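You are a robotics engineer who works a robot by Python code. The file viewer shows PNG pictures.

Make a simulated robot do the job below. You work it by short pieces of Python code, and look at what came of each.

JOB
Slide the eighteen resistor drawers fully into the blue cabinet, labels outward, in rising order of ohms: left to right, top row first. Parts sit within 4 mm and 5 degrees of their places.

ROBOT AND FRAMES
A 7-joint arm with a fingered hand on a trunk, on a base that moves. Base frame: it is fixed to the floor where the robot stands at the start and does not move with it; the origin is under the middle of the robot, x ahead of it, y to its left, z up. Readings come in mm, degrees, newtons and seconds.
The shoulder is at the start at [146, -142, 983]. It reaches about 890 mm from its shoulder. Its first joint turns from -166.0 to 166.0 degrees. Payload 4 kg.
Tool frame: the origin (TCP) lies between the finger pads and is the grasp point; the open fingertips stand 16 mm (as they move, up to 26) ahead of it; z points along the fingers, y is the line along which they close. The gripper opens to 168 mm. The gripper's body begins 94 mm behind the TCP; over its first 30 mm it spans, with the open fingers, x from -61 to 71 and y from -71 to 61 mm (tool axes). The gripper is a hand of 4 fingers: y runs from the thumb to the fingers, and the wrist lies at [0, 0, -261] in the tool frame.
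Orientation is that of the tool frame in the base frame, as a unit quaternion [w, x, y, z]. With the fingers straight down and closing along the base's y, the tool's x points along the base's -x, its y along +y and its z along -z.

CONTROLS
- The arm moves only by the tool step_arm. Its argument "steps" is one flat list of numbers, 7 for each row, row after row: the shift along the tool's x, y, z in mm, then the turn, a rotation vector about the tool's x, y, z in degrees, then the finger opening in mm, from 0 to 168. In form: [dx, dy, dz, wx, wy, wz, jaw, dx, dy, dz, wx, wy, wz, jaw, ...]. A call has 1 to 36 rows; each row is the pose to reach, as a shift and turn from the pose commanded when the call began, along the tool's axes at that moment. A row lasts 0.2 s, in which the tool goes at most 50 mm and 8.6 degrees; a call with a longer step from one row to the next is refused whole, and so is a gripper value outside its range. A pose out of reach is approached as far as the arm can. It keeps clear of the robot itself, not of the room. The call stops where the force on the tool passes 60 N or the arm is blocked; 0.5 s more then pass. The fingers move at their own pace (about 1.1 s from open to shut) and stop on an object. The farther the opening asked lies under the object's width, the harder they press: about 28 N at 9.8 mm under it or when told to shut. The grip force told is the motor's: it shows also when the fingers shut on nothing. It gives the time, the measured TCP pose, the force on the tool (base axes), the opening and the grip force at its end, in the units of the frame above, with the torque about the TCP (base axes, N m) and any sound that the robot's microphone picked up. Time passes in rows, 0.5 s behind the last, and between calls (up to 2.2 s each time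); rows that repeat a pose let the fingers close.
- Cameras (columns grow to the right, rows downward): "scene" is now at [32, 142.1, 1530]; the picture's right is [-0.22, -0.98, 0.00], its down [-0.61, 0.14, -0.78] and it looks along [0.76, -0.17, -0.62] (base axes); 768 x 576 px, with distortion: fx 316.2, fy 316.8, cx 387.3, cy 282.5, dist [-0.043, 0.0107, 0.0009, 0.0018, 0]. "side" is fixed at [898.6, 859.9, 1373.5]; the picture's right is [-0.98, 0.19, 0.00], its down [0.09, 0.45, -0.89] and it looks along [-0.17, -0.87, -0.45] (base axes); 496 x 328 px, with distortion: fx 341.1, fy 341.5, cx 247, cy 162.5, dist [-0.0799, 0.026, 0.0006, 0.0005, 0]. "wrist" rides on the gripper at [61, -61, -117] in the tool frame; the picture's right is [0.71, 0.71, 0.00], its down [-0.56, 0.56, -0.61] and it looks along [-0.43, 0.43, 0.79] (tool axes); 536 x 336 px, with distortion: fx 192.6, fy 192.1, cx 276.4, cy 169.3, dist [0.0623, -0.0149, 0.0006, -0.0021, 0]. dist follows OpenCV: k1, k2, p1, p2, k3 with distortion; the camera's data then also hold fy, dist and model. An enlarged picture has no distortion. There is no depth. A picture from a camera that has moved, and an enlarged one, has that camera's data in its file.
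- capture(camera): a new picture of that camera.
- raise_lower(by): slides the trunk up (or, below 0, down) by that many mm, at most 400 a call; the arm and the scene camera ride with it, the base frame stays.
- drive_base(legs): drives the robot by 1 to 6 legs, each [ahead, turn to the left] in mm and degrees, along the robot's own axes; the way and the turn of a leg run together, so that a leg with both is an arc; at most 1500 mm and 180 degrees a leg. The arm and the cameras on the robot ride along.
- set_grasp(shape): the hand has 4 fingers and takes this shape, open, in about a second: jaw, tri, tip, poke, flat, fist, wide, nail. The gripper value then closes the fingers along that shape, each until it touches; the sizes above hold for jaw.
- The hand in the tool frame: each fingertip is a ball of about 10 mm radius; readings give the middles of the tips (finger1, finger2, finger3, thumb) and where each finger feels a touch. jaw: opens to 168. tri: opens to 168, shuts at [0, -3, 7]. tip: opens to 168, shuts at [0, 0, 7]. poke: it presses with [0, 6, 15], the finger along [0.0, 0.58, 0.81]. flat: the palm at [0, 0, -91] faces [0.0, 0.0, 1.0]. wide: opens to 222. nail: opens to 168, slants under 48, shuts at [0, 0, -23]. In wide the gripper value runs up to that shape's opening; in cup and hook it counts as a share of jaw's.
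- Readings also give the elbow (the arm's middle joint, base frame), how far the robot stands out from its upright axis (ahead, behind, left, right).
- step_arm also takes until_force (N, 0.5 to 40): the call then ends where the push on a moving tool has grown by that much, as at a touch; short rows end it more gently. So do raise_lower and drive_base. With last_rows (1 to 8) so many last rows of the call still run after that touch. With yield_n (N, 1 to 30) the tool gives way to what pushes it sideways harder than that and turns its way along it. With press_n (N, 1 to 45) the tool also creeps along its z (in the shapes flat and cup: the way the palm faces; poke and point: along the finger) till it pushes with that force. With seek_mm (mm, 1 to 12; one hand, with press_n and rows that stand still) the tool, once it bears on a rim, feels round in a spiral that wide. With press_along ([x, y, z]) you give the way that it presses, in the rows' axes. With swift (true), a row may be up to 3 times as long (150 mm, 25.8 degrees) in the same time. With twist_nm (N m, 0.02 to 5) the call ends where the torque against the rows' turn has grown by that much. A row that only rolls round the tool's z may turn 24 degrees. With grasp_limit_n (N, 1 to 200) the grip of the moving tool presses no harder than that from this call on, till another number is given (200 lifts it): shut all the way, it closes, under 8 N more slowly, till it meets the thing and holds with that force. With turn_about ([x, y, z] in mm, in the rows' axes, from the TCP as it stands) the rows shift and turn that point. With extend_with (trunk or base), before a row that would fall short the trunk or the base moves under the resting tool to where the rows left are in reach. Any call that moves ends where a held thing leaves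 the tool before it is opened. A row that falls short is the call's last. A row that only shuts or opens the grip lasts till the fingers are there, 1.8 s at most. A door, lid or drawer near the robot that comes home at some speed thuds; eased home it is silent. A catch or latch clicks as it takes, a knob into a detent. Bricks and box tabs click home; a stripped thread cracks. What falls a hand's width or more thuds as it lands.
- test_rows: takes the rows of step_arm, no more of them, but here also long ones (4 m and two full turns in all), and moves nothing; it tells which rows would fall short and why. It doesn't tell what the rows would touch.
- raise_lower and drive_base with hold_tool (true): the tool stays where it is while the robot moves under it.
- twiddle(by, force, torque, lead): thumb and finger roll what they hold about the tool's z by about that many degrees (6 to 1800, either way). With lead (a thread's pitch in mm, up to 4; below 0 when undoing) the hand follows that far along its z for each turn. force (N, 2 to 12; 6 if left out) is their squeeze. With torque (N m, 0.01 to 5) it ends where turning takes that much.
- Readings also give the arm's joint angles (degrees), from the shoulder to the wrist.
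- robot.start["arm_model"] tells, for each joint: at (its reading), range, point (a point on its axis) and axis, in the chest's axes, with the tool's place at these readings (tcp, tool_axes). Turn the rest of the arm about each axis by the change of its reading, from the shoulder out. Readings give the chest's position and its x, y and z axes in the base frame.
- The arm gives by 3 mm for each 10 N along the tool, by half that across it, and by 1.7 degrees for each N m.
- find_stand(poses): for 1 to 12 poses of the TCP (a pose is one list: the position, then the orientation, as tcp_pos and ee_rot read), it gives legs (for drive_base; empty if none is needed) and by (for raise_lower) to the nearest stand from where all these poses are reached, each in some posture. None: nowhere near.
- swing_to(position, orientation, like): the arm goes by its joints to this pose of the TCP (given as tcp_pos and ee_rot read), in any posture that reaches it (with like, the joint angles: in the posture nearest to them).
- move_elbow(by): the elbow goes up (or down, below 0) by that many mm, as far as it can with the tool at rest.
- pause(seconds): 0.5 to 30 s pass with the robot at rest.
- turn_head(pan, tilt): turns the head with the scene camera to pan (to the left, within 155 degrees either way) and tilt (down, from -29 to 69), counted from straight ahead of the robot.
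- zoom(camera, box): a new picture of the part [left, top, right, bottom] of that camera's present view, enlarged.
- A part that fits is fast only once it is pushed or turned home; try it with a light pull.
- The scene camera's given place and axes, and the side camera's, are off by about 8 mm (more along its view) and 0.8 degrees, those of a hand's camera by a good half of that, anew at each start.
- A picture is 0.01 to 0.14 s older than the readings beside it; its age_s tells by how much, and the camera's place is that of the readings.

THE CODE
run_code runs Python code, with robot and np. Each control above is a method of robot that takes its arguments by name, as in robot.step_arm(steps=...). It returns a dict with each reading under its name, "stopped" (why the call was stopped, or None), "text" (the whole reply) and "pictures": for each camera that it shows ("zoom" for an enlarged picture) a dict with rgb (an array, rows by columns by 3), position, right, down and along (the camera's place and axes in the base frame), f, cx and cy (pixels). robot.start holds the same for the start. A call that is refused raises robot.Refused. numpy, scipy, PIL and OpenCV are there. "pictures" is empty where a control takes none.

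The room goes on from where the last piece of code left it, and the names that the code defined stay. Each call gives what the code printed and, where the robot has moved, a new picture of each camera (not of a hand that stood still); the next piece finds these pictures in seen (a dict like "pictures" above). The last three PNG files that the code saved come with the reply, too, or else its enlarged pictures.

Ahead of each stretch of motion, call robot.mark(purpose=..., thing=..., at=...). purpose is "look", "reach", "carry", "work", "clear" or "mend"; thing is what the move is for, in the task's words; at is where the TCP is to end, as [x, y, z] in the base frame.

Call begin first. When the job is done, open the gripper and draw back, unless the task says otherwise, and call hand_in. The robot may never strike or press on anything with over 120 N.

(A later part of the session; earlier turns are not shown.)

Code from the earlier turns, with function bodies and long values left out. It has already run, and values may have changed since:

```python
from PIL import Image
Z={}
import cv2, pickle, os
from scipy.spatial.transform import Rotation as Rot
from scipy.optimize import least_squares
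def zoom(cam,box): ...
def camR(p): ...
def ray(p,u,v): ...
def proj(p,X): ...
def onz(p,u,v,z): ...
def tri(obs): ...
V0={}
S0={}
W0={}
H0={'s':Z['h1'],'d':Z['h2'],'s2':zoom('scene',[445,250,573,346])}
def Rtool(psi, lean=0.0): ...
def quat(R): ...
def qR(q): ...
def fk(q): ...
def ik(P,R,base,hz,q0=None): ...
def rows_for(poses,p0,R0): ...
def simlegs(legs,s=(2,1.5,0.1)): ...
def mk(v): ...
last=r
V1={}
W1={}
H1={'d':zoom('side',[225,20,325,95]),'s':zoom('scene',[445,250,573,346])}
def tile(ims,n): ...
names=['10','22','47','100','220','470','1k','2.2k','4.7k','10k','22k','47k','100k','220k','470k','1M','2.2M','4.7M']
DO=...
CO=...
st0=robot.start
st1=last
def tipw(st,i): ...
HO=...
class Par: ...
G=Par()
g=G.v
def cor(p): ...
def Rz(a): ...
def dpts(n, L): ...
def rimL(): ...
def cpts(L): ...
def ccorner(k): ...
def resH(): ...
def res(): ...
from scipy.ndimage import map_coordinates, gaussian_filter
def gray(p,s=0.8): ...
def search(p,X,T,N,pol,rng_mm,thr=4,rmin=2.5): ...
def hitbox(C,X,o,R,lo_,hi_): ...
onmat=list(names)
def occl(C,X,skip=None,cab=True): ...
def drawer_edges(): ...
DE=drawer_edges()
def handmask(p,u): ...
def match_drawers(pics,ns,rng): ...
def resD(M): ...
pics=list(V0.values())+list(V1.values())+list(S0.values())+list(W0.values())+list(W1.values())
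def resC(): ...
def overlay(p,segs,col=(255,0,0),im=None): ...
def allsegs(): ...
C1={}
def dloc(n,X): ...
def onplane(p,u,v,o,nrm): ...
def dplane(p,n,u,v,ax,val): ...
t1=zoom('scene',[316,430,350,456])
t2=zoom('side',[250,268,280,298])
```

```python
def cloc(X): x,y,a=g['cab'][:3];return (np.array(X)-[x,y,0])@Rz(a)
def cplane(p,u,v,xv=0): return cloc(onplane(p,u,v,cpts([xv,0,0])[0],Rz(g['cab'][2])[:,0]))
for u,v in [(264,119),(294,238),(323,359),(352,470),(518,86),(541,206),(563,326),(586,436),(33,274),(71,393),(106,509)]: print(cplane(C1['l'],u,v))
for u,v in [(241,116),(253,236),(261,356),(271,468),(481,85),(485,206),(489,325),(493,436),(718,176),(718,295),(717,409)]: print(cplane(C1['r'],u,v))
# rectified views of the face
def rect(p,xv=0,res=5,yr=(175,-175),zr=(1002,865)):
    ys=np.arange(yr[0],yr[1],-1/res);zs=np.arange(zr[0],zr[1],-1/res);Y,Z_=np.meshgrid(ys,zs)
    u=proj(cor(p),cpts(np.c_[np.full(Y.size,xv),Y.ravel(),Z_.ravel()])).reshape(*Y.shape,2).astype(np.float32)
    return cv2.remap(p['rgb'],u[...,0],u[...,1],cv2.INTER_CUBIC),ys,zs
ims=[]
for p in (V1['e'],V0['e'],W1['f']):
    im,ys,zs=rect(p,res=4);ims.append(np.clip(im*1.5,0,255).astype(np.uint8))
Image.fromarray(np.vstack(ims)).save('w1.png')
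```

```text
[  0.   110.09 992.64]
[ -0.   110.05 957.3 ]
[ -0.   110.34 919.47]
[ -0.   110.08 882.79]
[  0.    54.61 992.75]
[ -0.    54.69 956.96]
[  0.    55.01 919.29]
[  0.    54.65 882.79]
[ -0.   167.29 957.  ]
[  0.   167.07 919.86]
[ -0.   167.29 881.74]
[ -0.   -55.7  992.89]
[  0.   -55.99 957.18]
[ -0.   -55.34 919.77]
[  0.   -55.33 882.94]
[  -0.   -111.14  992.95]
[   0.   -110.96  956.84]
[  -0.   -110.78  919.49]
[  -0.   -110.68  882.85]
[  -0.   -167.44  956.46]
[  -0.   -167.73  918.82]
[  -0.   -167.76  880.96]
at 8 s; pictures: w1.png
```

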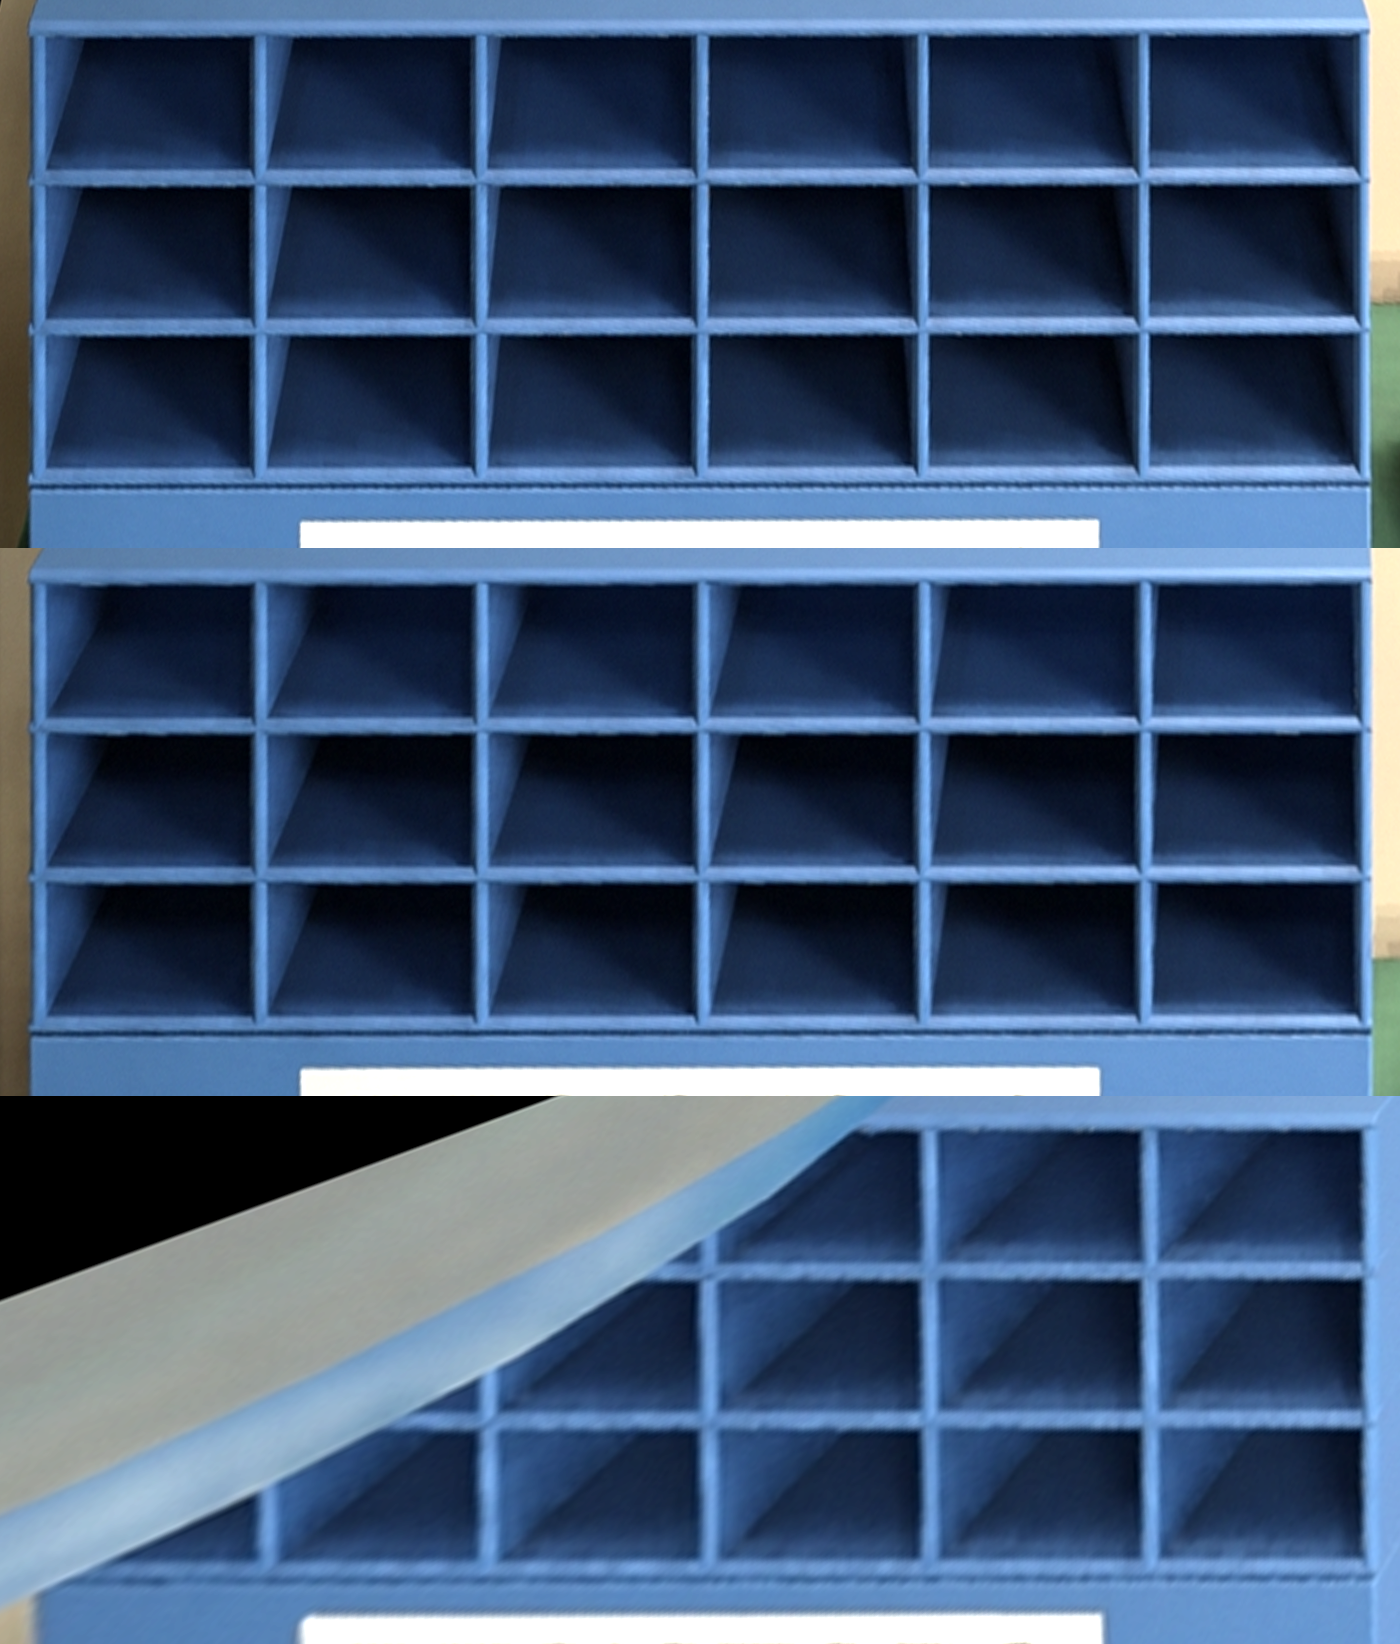

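```python
robot.mark(purpose='reach',thing='220 kΩ drawer',at=[582,-28,838])
last=robot.set_grasp(shape='tip');print(last['text'])
t1=zoom('side',[205,5,345,100]);t2=zoom('scene',[420,190,620,340])
Image.fromarray(tile([t1['rgb'],t2['rgb']],2)).save('w1.png')
```

```text
t: 8.7
tcp_pos: [634.8, -85.1, 1166.3]
ee_rot: [-0.001, 0.026, 1.0, 0.0]
ft_force: [-0.4, 0.0, 0.1]
wrist_torque: [0.02, 0.02, 0.01]
finger_gap: 168.1
finger_force: 0.2
shape: tip
fingertips: [[121.4, 1.2, -9.1], [0.4, 93.2, 7.2], [-121.2, 0.3, -10.1], [0.0, -93.0, 7.6]]
joint angles: [58.7, -49.6, -6.1, 83.3, 0.0, 102.9, -99.2]
elbow: [368.8, -26.6, 1328.2]
trunk travel left (down, up): [-547.0, 43.0]
robot x, y, heading: [227.5, 124.6, -2.9]
stands out: [556.0, 256.0, 267.0, 292.0]
chest position: [223.5, 123.2, 1063.5]
chest axes: [[0.9986, -0.052, 0.0], [0.052, 0.9986, 0.0], [0.0, 0.0, 1.0]]
head pan, tilt: [-12.8, 38.4]
at 9 s; pictures: scene, wrist, side, w1.png
```

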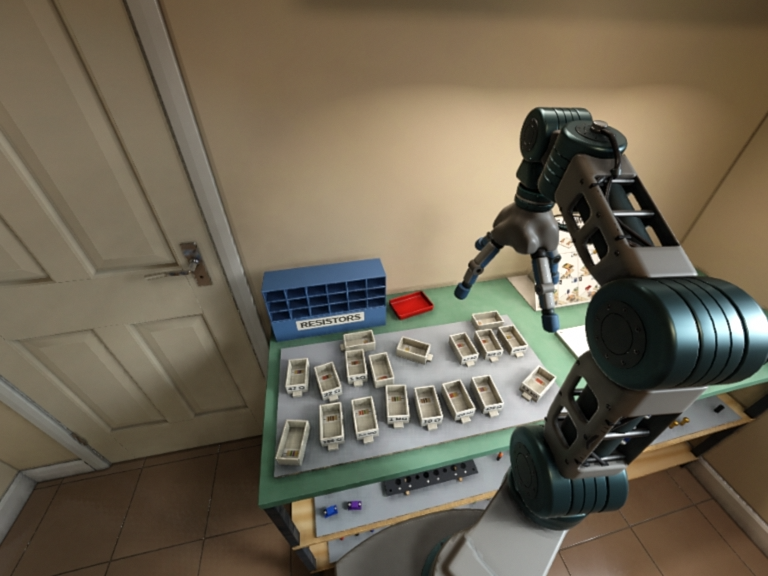

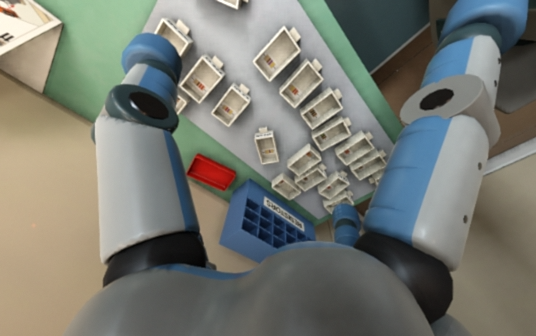

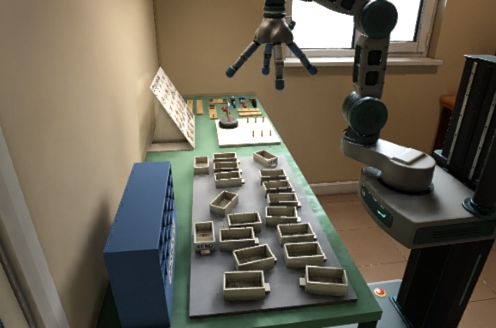

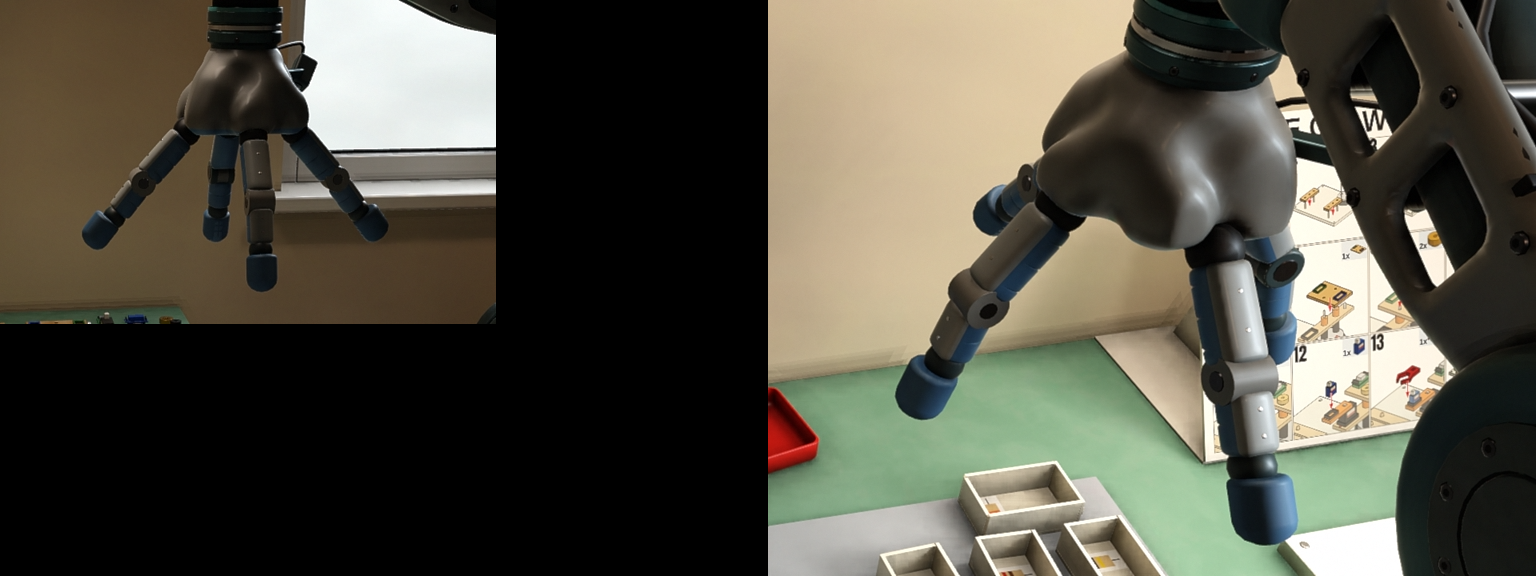

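```python
g['dim'][2]=32;G.mu['dim']=g['dim'].copy();G.sig['dim']=np.array([5,5,.01,1.])
def idle_clear(n,others,dz=0):
    o=[]
    for s_ in (1,-1):
        c=dpts(n,[1.5,s_*121.3,9.5+dz])[0];best=(99,None)
        for m in others:
            if m==n: continue
            l=dloc(m,c);W,L=50,84.5
            ox=max(-l[0],l[0]-L,0);oy=max(abs(l[1])-W/2,0)
            h=np.hypot(ox,oy) if (ox>0 or oy>0) else max(0,min(l[0],L-l[0],W/2-abs(l[1]))-3)
            d=np.hypot(h,l[2])
            if d<best[0]: best=(round(float(d),1),m)
        o.append(best)
    return o
order=['220k','1M','2.2M','100k','470k','4.7M','2.2k','4.7k','1k','10k','22k','47k','10','100','470','220','22','47']
for i,n in enumerate(order): print(n,idle_clear(n,order[i:]))
# ---- motion helpers: state = [x,y,z,psi,lean,roll,gap]
def Rs(s): return Rtool(s[3],s[4])@Rot.from_rotvec([0,np.radians(s[5]),0]).as_matrix()
def state_of(p,R,gap,psi0=0):
    s=least_squares(lambda a:Rot.from_matrix(Rs([0,0,0,*a]).T@R).as_rotvec(),[psi0,0,0]).x;return np.r_[p,s,gap]
def meas(r=None):
    r=r or last;return state_of(np.array(r['tcp_pos']),qR(r['ee_rot']),r['finger_gap'],cmd[3])
cmd=np.array([634.6,-85.2,1166.3,87.03,0,0,168.])
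def sample(fn,v=42,w=7.8,ease=(True,True),vend=12):
    ts=np.linspace(0,1,401);S=np.array([fn(t) for t in ts]);d=np.linalg.norm(np.diff(S[:,:3],axis=0),axis=1);a=np.linalg.norm(np.diff(S[:,3:6],axis=0),axis=1)
    s=np.r_[0,np.cumsum(d)];sm=(s[1:]+s[:-1])/2;vv=np.full(len(d),float(v))
    if ease[0]: vv=np.minimum(vv,np.sqrt(vend**2+2*14*sm))
    if ease[1]: vv=np.minimum(vv,np.sqrt((vend*.6)**2+2*9*(s[-1]-sm)))
    c=np.r_[0,np.cumsum(np.maximum(np.maximum(d/vv,a/w),1e-6))];n=max(1,int(np.ceil(c[-1])))
    return [fn(t) for t in np.interp(np.linspace(0,c[-1],n+1)[1:],c,ts)]
def ss(t,a=0,b=1): t=np.clip((t-a)/(b-a),0,1);return .5*t+.5*t*t*(3-2*t)
def bez(s0,s1,c0=(0,0,0),c1=(0,0,0),ta=(0,1),tg=(0,1),**kw):
    s0=np.array(s0,float);s1=np.array(s1,float);P_=[s0[:3],s0[:3]+c0,s1[:3]+c1,s1[:3]]
    def fn(t): return np.r_[(1-t)**3*P_[0]+3*(1-t)**2*t*P_[1]+3*(1-t)*t*t*P_[2]+t**3*P_[3],s0[3:6]+(s1[3:6]-s0[3:6])*ss(t,*ta),s0[6]+(s1[6]-s0[6])*ss(t,*tg)]
    return sample(fn,**kw)
def lin(s0,s1,n): s0=np.array(s0,float);s1=np.array(s1,float);return [s0+(s1-s0)*(i+1)/n for i in range(n)]
def mkrows(S): return rows_for([(s[:3],Rs(s),float(np.clip(s[6],0,168))) for s in S],cmd[:3],Rs(cmd))
def brief(r): return 'stop=%s meas=%s cmd=%s F=%s T=%s grip=%s J=%s'%(r['stopped'],meas(r),cmd,r['ft_force'],r['wrist_torque'],r['finger_force'],r.get('joint angles'))
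def run(S,test=True,**kw):
    global cmd,last
    assert len(S)<=36,len(S)
    rows=mkrows(S)
    if test:
        t=robot.test_rows(steps=rows)['text']
        assert t.startswith('every row is in reach'),t
    last=robot.step_arm(steps=rows,**kw)
    if last['stopped']: cmd=meas();cmd[6]=S[-1][6]
    else: cmd=np.array(S[-1],float)
    print(len(S),'rows',brief(last))
    ex=[l for l in last['text'].split('\n') if not l.startswith(('t:','tcp_pos','ee_rot','ft_force','wrist_torque','finger_gap','finger_force','shape','joint','elbow','trunk','robot x','stands','chest','head','at '))]
    print('   ',' | '.join(ex));return last
def grasp_state(n,dz=0,gap=17): return np.r_[dpts(n,[1.5,0,dz])[0],g['d'+n][2],0,0,gap]
tgt=grasp_state('220k',35)
S=bez(cmd,tgt,c0=(0,0,-60),c1=(0,0,70),ta=(0,.9),tg=(0,.8));print(len(S))
r=run(S)
```

```text
220k [(18.4, '10'), (24.4, '470')]
1M [(12.2, '100'), (21.7, '10')]
2.2M [(20.3, '100'), (10.5, '10')]
100k [(10.8, '4.7k'), (99, None)]
470k [(10.0, '10'), (62.0, '4.7k')]
4.7M [(19.6, '100'), (99, None)]
2.2k [(23.6, '220'), (99, None)]
4.7k [(63.3, '10'), (24.6, '220')]
1k [(12.8, '47'), (32.0, '22k')]
10k [(55.5, '220'), (99, None)]
22k [(99, None), (9.6, '22')]
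47k [(99, None), (33.7, '22')]
10 [(83.3, '100'), (15.3, '470')]
100 [(99, None), (99, None)]
470 [(99, None), (99, None)]
220 [(99, None), (99, None)]
22 [(54.2, '47'), (99, None)]
47 [(99, None), (99, None)]
14
14 rows stop=None meas=[583.8  -27.3  872.    -0.89   0.16   0.    16.9 ] cmd=[581.91 -28.18 874.08  -0.96   0.     0.    17.  ] F=[0.0, 0.4, -0.2] T=[0.02, 0.01, 0.0] grip=0.1 J=[58.9, -61.5, -6.1, 145.8, 0.1, 40.2, 0.4]
    fingertips: [[124.4, 0.4, -13.1], [0.0, 17.0, 5.7], [-123.2, 0.5, -12.8], [-0.1, -18.0, 6.9]]
at 12 s; pictures: scene, wrist, side
```

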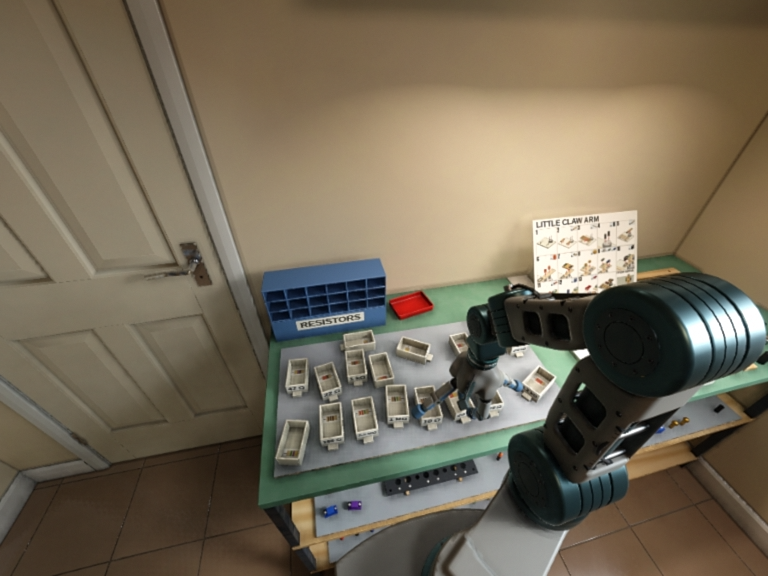

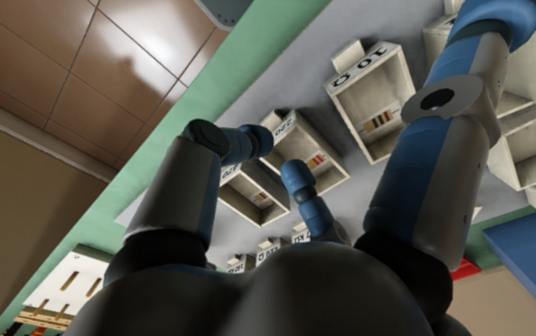

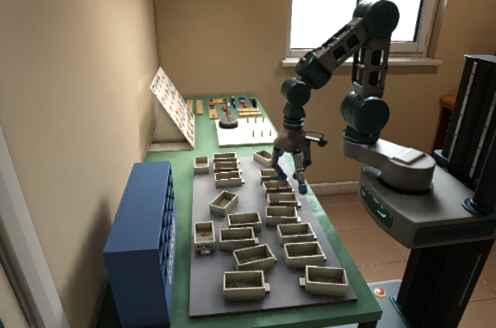

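```python
st2=last
def wz(boxes,st):
    o=[]
    for b in boxes:
        p=zoom('wrist',b);p.update(cam='wrist',st=st);o.append(p)
    return o
W2=wz([[215,95,365,230],[315,30,455,170],[215,220,335,280]],2)
H2={'d':zoom('side',[262,120,342,205]),'s':zoom('scene',[405,340,533,436])};H2['d'].update(cam='side',st=None);H2['s'].update(cam='scene',st=1)
print(seen['wrist']['position'],W2[0]['position'],seen['scene']['position'],V1['a']['position'],camR(seen['scene'])-camR(V1['a']))
tips=lambda st:[tipw(st,i) for i in range(4)]
def drawtips(p,st,im=None):
    q=cor(p);im=p['rgb'].copy() if im is None else im
    for X in tips(st):
        u=proj(q,X)[0];dep=(X-q['position'])@q['along']
        if dep>10 and np.abs(u).max()<3000: cv2.circle(im,(int(u[0]),int(u[1])),int(10*q['f']/dep),(255,255,0),1,cv2.LINE_AA)
    return im
Image.fromarray(tile([drawtips(p,st2,overlay(p,allsegs())) for p in W2],3)).save('w1.png')
Image.fromarray(tile([cv2.resize(drawtips(H2['d'],st2),None,fx=1.75,fy=1.75),drawtips(H2['s'],st2)],2)).save('w2.png')
```

```text
[522.9  35.  987.7] [522.9  35.  987.7] [ 262.7  264.  1530. ] [ 262.5  264.1 1530. ] [[ 0. -0.  0.]
 [-0. -0.  0.]
 [-0.  0. -0.]]
at 12 s; pictures: w1.png, w2.png
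```

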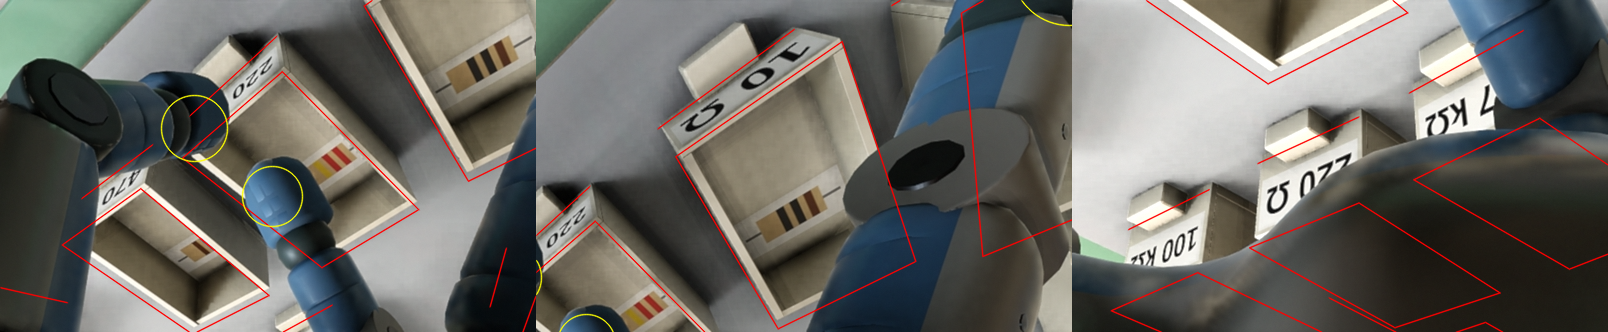

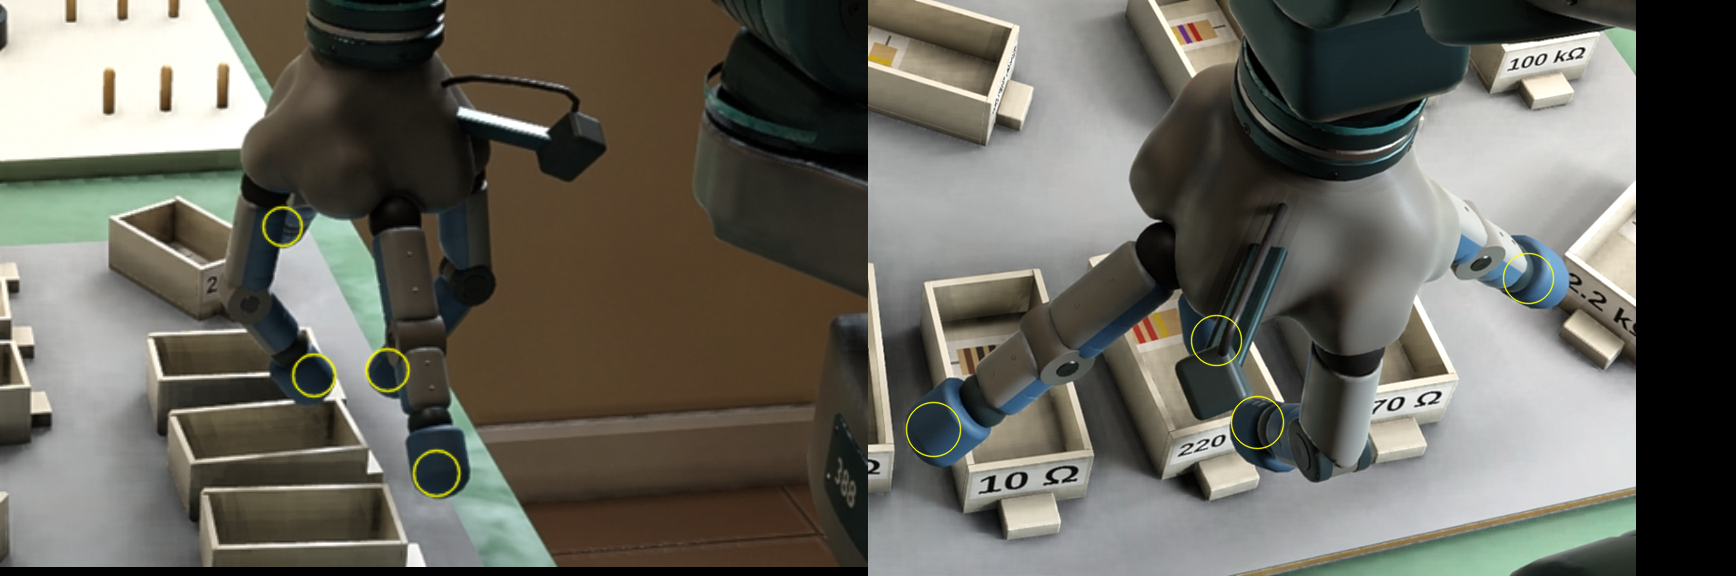

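```python
def addst(cam,st): G.add(cam+str(st),[0]*6,np.array([.4,.4,.4,.05,.05,.05]))
addst('wrist',2)
for k in ('wrist0','wrist1'): g[k][:]=0
PO=[(W2[1],'10',0,304,40),(W2[1],'10',1,140,156),(W2[1],'10',2,242,316),(W2[0],'220k',0,283,68),(W2[0],'220k',3,413,195),(W2[0],'470',2,197,322),(W2[0],'10',2,467,172),
    (W1['b'],'470',0,294,144),(W1['b'],'470',2,64,197),(W1['d'],'470k',2,124,252),(W1['d'],'470k',3,211,239),(W1['a'],'220',2,196,211),(W1['e'],'47k',0,141,257)]
def resP(): return np.concatenate([(proj(cor(p),dpts(n,rimL()[i]))-[u,v]).ravel() for p,n,i,u,v in PO])
G.solve(['wrist','wrist1','wrist2'],resP);print(g['wrist'],g['wrist1'],g['wrist2'],resP())
Image.fromarray(tile([overlay(p,allsegs()) for p in W2+[W0['b'],W0['d'],W0['f']]],3)).save('w1.png')
```

```text
[-2.24  2.27 -4.8  -0.39  0.12  0.28] [-0.25 -0.95  0.17 -0.11  0.01  0.01] [ 0.12  0.65 -0.14  0.1  -0.01 -0.01] [-3.94  0.57  0.78 -4.17 -2.23  3.35  3.   -2.78  4.82  4.72  0.03  2.55 -1.   -0.44  1.07  0.69 -2.42  0.65  0.25 -0.82  0.63 -1.26  0.4  -1.08  0.05 -1.27]
at 12 s; pictures: w1.png
```

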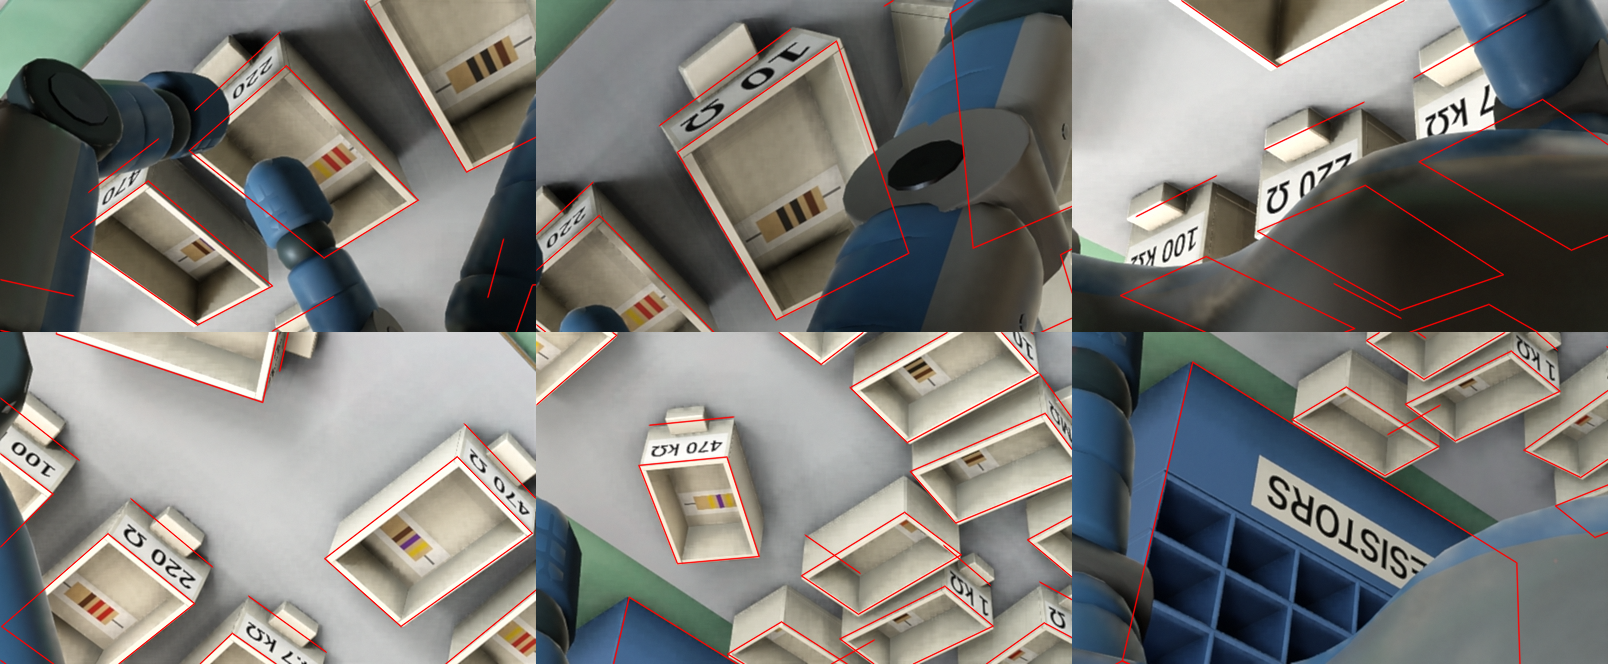

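```python
pics=list(V0.values())+list(V1.values())+list(S0.values())+list(W0.values())+list(W1.values())+W2[:2]
HO2=[(H2['s'],st2,0,73,423,0),]
for rng in (2.0,1.2):
    M=match_drawers(pics,names,rng)
    r=G.solve(list(g),lambda:np.concatenate([x/5 for x in resD(M)]+[resC()/2,resH(),resP()/4]),loss='soft_l1',f_scale=1.0,max_nfev=10)
    print(len(M),np.concatenate(resD(M)).std())
for k in g: print(k,g[k])
print(resH()*2.5);print(resP())
Image.fromarray(tile([drawtips(p,st2,overlay(p,allsegs())) for p in W2]+[overlay(p,allsegs()) for p in [W0['b'],W1['d'],W0['f']]],3)).save('w1.png')
```

```text
185 0.7284197749464342
185 0.6201442107638828
scene [ 1.29  5.07 -1.9  -0.12 -0.63  0.21]
side [ 4.52  1.58 -2.37 -0.67 -0.05 -0.  ]
wrist [-0.6   0.43 -2.16 -0.31  0.24  0.3 ]
scene0 [ 0.02  0.01 -0.03 -0.    0.01  0.  ]
scene1 [-0.01  0.03  0.03  0.   -0.01 -0.  ]
wrist0 [-0.24 -0.02  0.06  0.01  0.01  0.01]
wrist1 [-0.04 -1.31  0.2  -0.05  0.01  0.01]
dim [50.24 84.76 32.    3.21]
zr [838.19]
cab [945.18 233.7   -3.47 335.42  90.28 994.58 799.59]
hoff [-3.16]
d4.7M [664.4  353.98 162.11]
d100 [602.2  283.67  -6.2 ]
d2.2M [596.54 205.43  -4.13]
d1M [611.01 128.58 -13.1 ]
d10 [585.79  54.8   -8.1 ]
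d220k [579.85 -27.26  -1.06]
d470 [ 574.54 -100.4    -6.08]
d4.7k [ 723.86 -114.9    -1.16]
d220 [ 718.55 -187.98   -6.07]
d100k [ 712.94 -266.28   -4.17]
d2.2k [ 588.15 -211.22  -65.77]
d10k [ 840.04 -279.16   85.59]
d47 [757.25 351.2   -8.14]
d22 [720.84 266.18   6.57]
d1k [746.09 196.03  -6.14]
d22k [799.74 127.76 177.44]
d47k [869.92 207.43 -92.6 ]
d470k [771.85  -9.7   52.83]
wrist2 [ 0.16  0.54 -0.19  0.03 -0.01 -0.01]
[ 1.85  4.75 -3.34 -4.1   4.68  4.97  0.04 -5.42  1.17  0.26 -1.24  0.27 -1.89 -0.76 -1.83 -0.08  0.86  2.08 -0.72 -1.32 -0.72 -0.69 -1.94  0.09]
[-0.72 -3.33  0.15 -5.52 -1.31  5.24  0.71 -3.07  4.9   6.79 -2.65  5.24 -0.06  1.48  2.13 -1.22 -3.56 -1.11 -0.72  0.23  0.18 -0.05 -1.57 -1.9  -0.76  0.32]
at 12 s; pictures: w1.png
```

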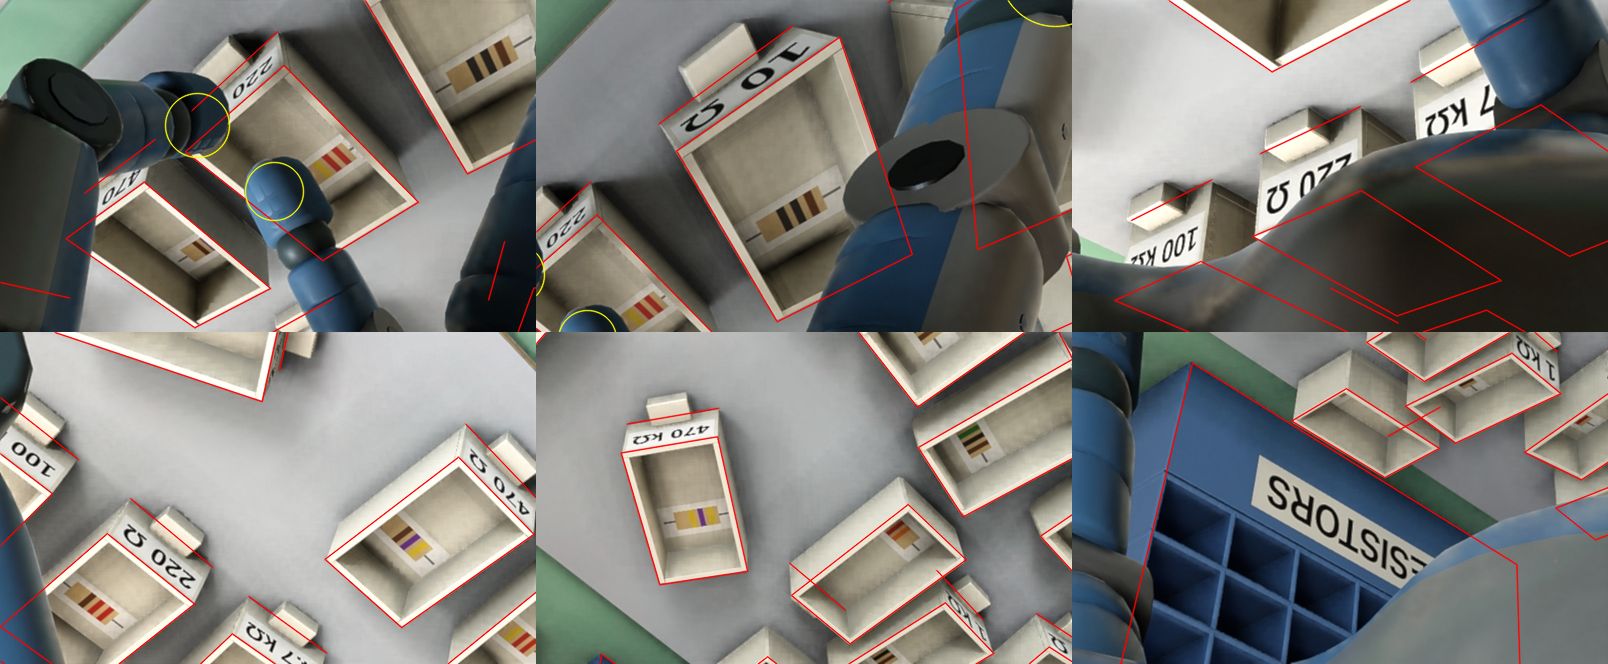

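```python
cmd[:3]=meas()[:3]
tgt=grasp_state('220k',-2)
S=bez(cmd,tgt,c0=(0,0,-5),c1=(0,0,15));c=tgt.copy();c[6]=0
r=run(S+[c],until_force=8)
st3=last;addst('wrist',3);W3=wz([[215,95,365,230]],3)
t1=zoom('side',[262,130,342,215]);t1.update(cam='side',st=None)
Image.fromarray(tile([drawtips(W3[0],st3,overlay(W3[0],allsegs())),drawtips(t1,st3)],2)).save('w1.png')
```

```text
4 rows stop=None meas=[579.6  -27.2  836.4   -0.89   0.16   0.     0.6 ] cmd=[581.34 -27.29 836.19  -1.06   0.     0.     0.  ] F=[-0.6, -0.4, -0.1] T=[-0.03, 0.03, 0.01] grip=27.6 J=[66.1, -71.0, 4.4, 143.7, 0.1, 31.9, 2.7]
    fingertips: [[115.3, -0.1, -5.7], [-0.2, 8.5, 6.5], [-115.3, 0.3, -5.0], [-0.2, -5.7, 4.7]] | touch: [-, [0.2, 2.0, 6.5], -, [-0.8, 0.7, 5.9]]
at 15 s; pictures: scene, wrist, side, w1.png
```

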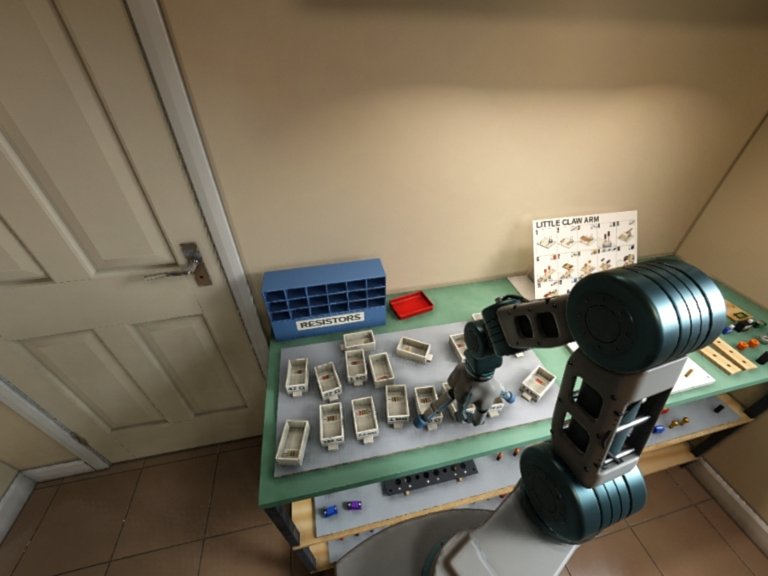

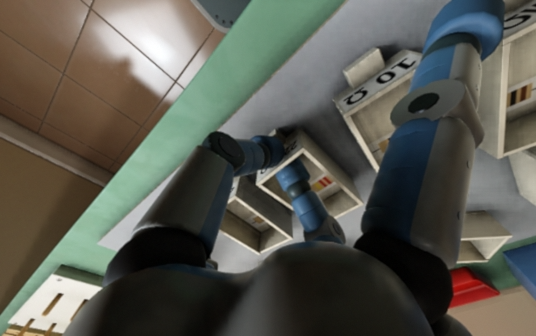

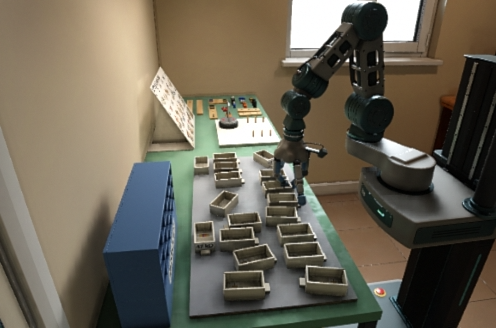

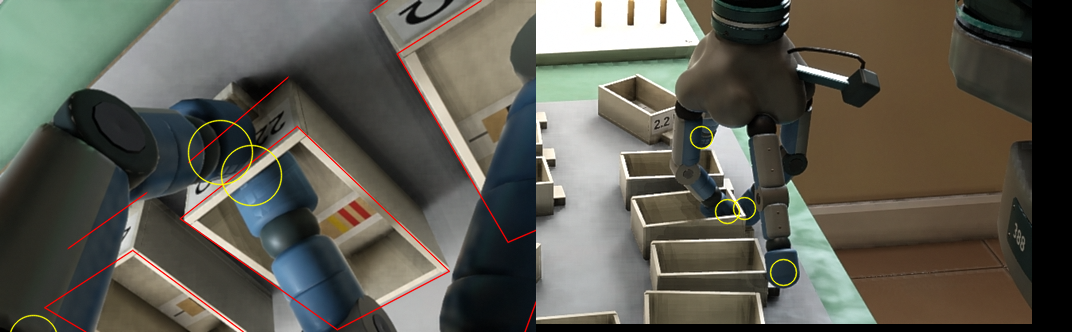

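```python
A=np.array([cplane(C1['l'],u,v) for u,v in [(294,238),(323,359),(541,206),(563,326)]]+[cplane(C1['r'],u,v) for u,v in [(253,236),(261,356),(485,206),(489,325)]]);print(A)
kk=np.array([2,2,1,1,-1,-1,-2,-2]);pw,y0=np.polyfit(kk,A[:,1],1);z1=A[0::2,2].mean();z2=A[1::2,2].mean();ph=z1-z2;print(pw,y0,z1,z2,ph)
def cell(n):
    i=names.index(n);row,col=divmod(i,6);return np.array([0,y0+(2.5-col)*pw,z1+(0.5-row)*ph])
CPSI=g['cab'][2];DL=84.5;DH=32
def cstate(n,xf,dz=0,lean=0,gap=0,dy=0):
    "TCP at cabinet-x xf, at rim height of a centred drawer + dz"
    return np.r_[cpts(cell(n)+[xf,dy,DH/2+dz])[0],CPSI,lean,0,gap]
n='220k';onmat.remove(n)
tgt=cstate(n,-DL-16,-2);print(tgt)
robot.mark(purpose='carry',thing='220 kΩ drawer',at=[float(x) for x in cstate(n,-63,-2)[:3]])
up=cmd.copy();up[2]+=10
S=[up]+bez(up,tgt,c0=(0,0,130),c1=(-60,0,0),ta=(.2,.9),ease=(True,True),vend=16)
print(np.array(S)[:,:3].round())
r=run(S)
```

```text
[[  -0.    110.24  956.76]
 [   0.    110.56  918.83]
 [   0.     54.74  956.41]
 [  -0.     55.08  918.63]
 [   0.    -56.21  956.59]
 [   0.    -55.54  919.09]
 [  -0.   -111.31  956.23]
 [   0.   -111.11  918.78]]
55.40012292744094 -0.4418208135594822 956.4988452782761 918.8330458431308 37.665799435145345
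[849.86 322.29 914.    -3.47   0.     0.     0.  ]
[[581. -27. 846.]
 [583. -24. 867.]
 [595.  -5. 894.]
 [614.  26. 911.]
 [635.  59. 921.]
 [657.  93. 926.]
 [679. 126. 928.]
 [701. 160. 929.]
 [725. 193. 928.]
 [749. 225. 926.]
 [773. 257. 923.]
 [798. 285. 920.]
 [820. 306. 917.]
 [837. 318. 915.]
 [850. 322. 914.]]
15 rows stop=None meas=[849.1  324.   917.    -3.56   0.08  -0.08   0.4 ] cmd=[849.86 322.29 914.    -3.47   0.     0.     0.  ] F=[0.3, -0.8, -0.2] T=[-0.01, 0.03, 0.01] grip=28.2 J=[16.3, -51.7, 41.2, 67.1, 0.5, 71.6, 35.5]
    fingertips: [[97.5, -0.3, 4.8], [-0.2, 8.5, 6.5], [-98.2, -0.2, 5.3], [-0.2, -5.7, 4.7]] | touch: [-, [-0.2, 2.7, 5.1], -, [0.9, -0.3, 6.2]]
at 19 s; pictures: scene, wrist, side
```

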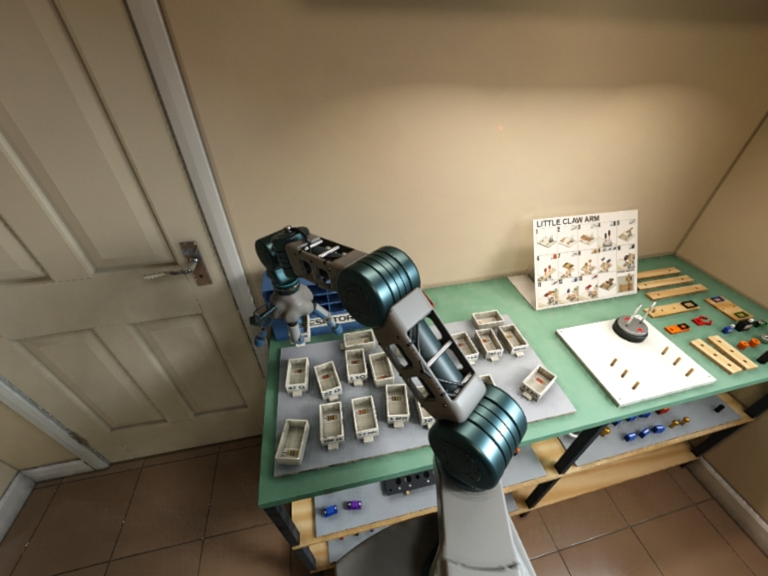

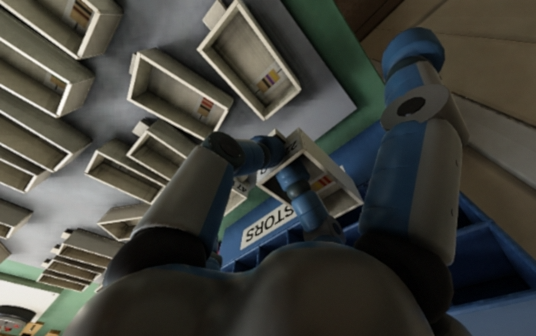

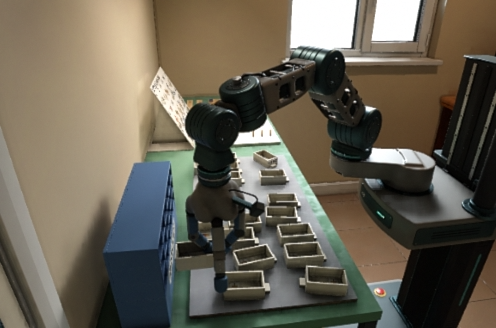

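```python
stn=[4]
def box_around(cam,X,pad,asp):
    p=dict(seen[cam]);p.update(cam=cam,st=None);u=proj(cor(p),X);c=(u.max(0)+u.min(0))/2;h=(u.max(0)-u.min(0))/2+pad
    h[0]=max(h[0],h[1]*asp);h[1]=h[0]/asp;return [c[0]-h[0],c[1]-h[1],c[0]+h[0],c[1]+h[1]]
def zat(cam,X,pad=8,st=None):
    H_,W_=seen[cam]['rgb'].shape[:2];b=np.array(box_around(cam,X,pad,W_/H_));b=np.clip(b,0,[W_,H_,W_,H_]);p=zoom(cam,b);p.update(cam=cam,st=st);return p
def hpts(h,L): return np.atleast_2d(L)@(Rz(h[3])@Rot.from_euler('yx',[h[4],h[5]],degrees=True).as_matrix()).T+h[:3]
def boxL(): r_=rimL();return np.vstack([r_,r_+[0,0,-DH]])
def hsegs(h): B=hpts(h,boxL());return [B[[0,1,2,3,0]],B[[0,4,7,3]],B[[4,5,1]]]
def gridsegs():
    o=[cpts([[0,y0+k*pw,z1+ph],[0,y0+k*pw,z2-ph]]) for k in range(-3,4)]
    return o+[cpts([[0,y0+3*pw,z1+k*ph],[0,y0-3*pw,z1+k*ph]]) for k in (1,0,-1,-2)]
def held_guess():
    m=meas();R=Rs(m);return np.r_[m[:3]+R@[0,-0.1,-1.8],m[3],0,0]
h=held_guess();B=hpts(h,boxL())
PS=[zat('wrist',B,12),zat('side',B,12),zat('scene',B,12)]
Image.fromarray(tile([cv2.resize(overlay(p,hsegs(h)+gridsegs()),None,fx=f,fy=f,interpolation=cv2.INTER_CUBIC) for p,f in zip(PS,(1.4,1.5,1))],2)).save('w1.png')
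```

```text
at 19 s; pictures: w1.png
```

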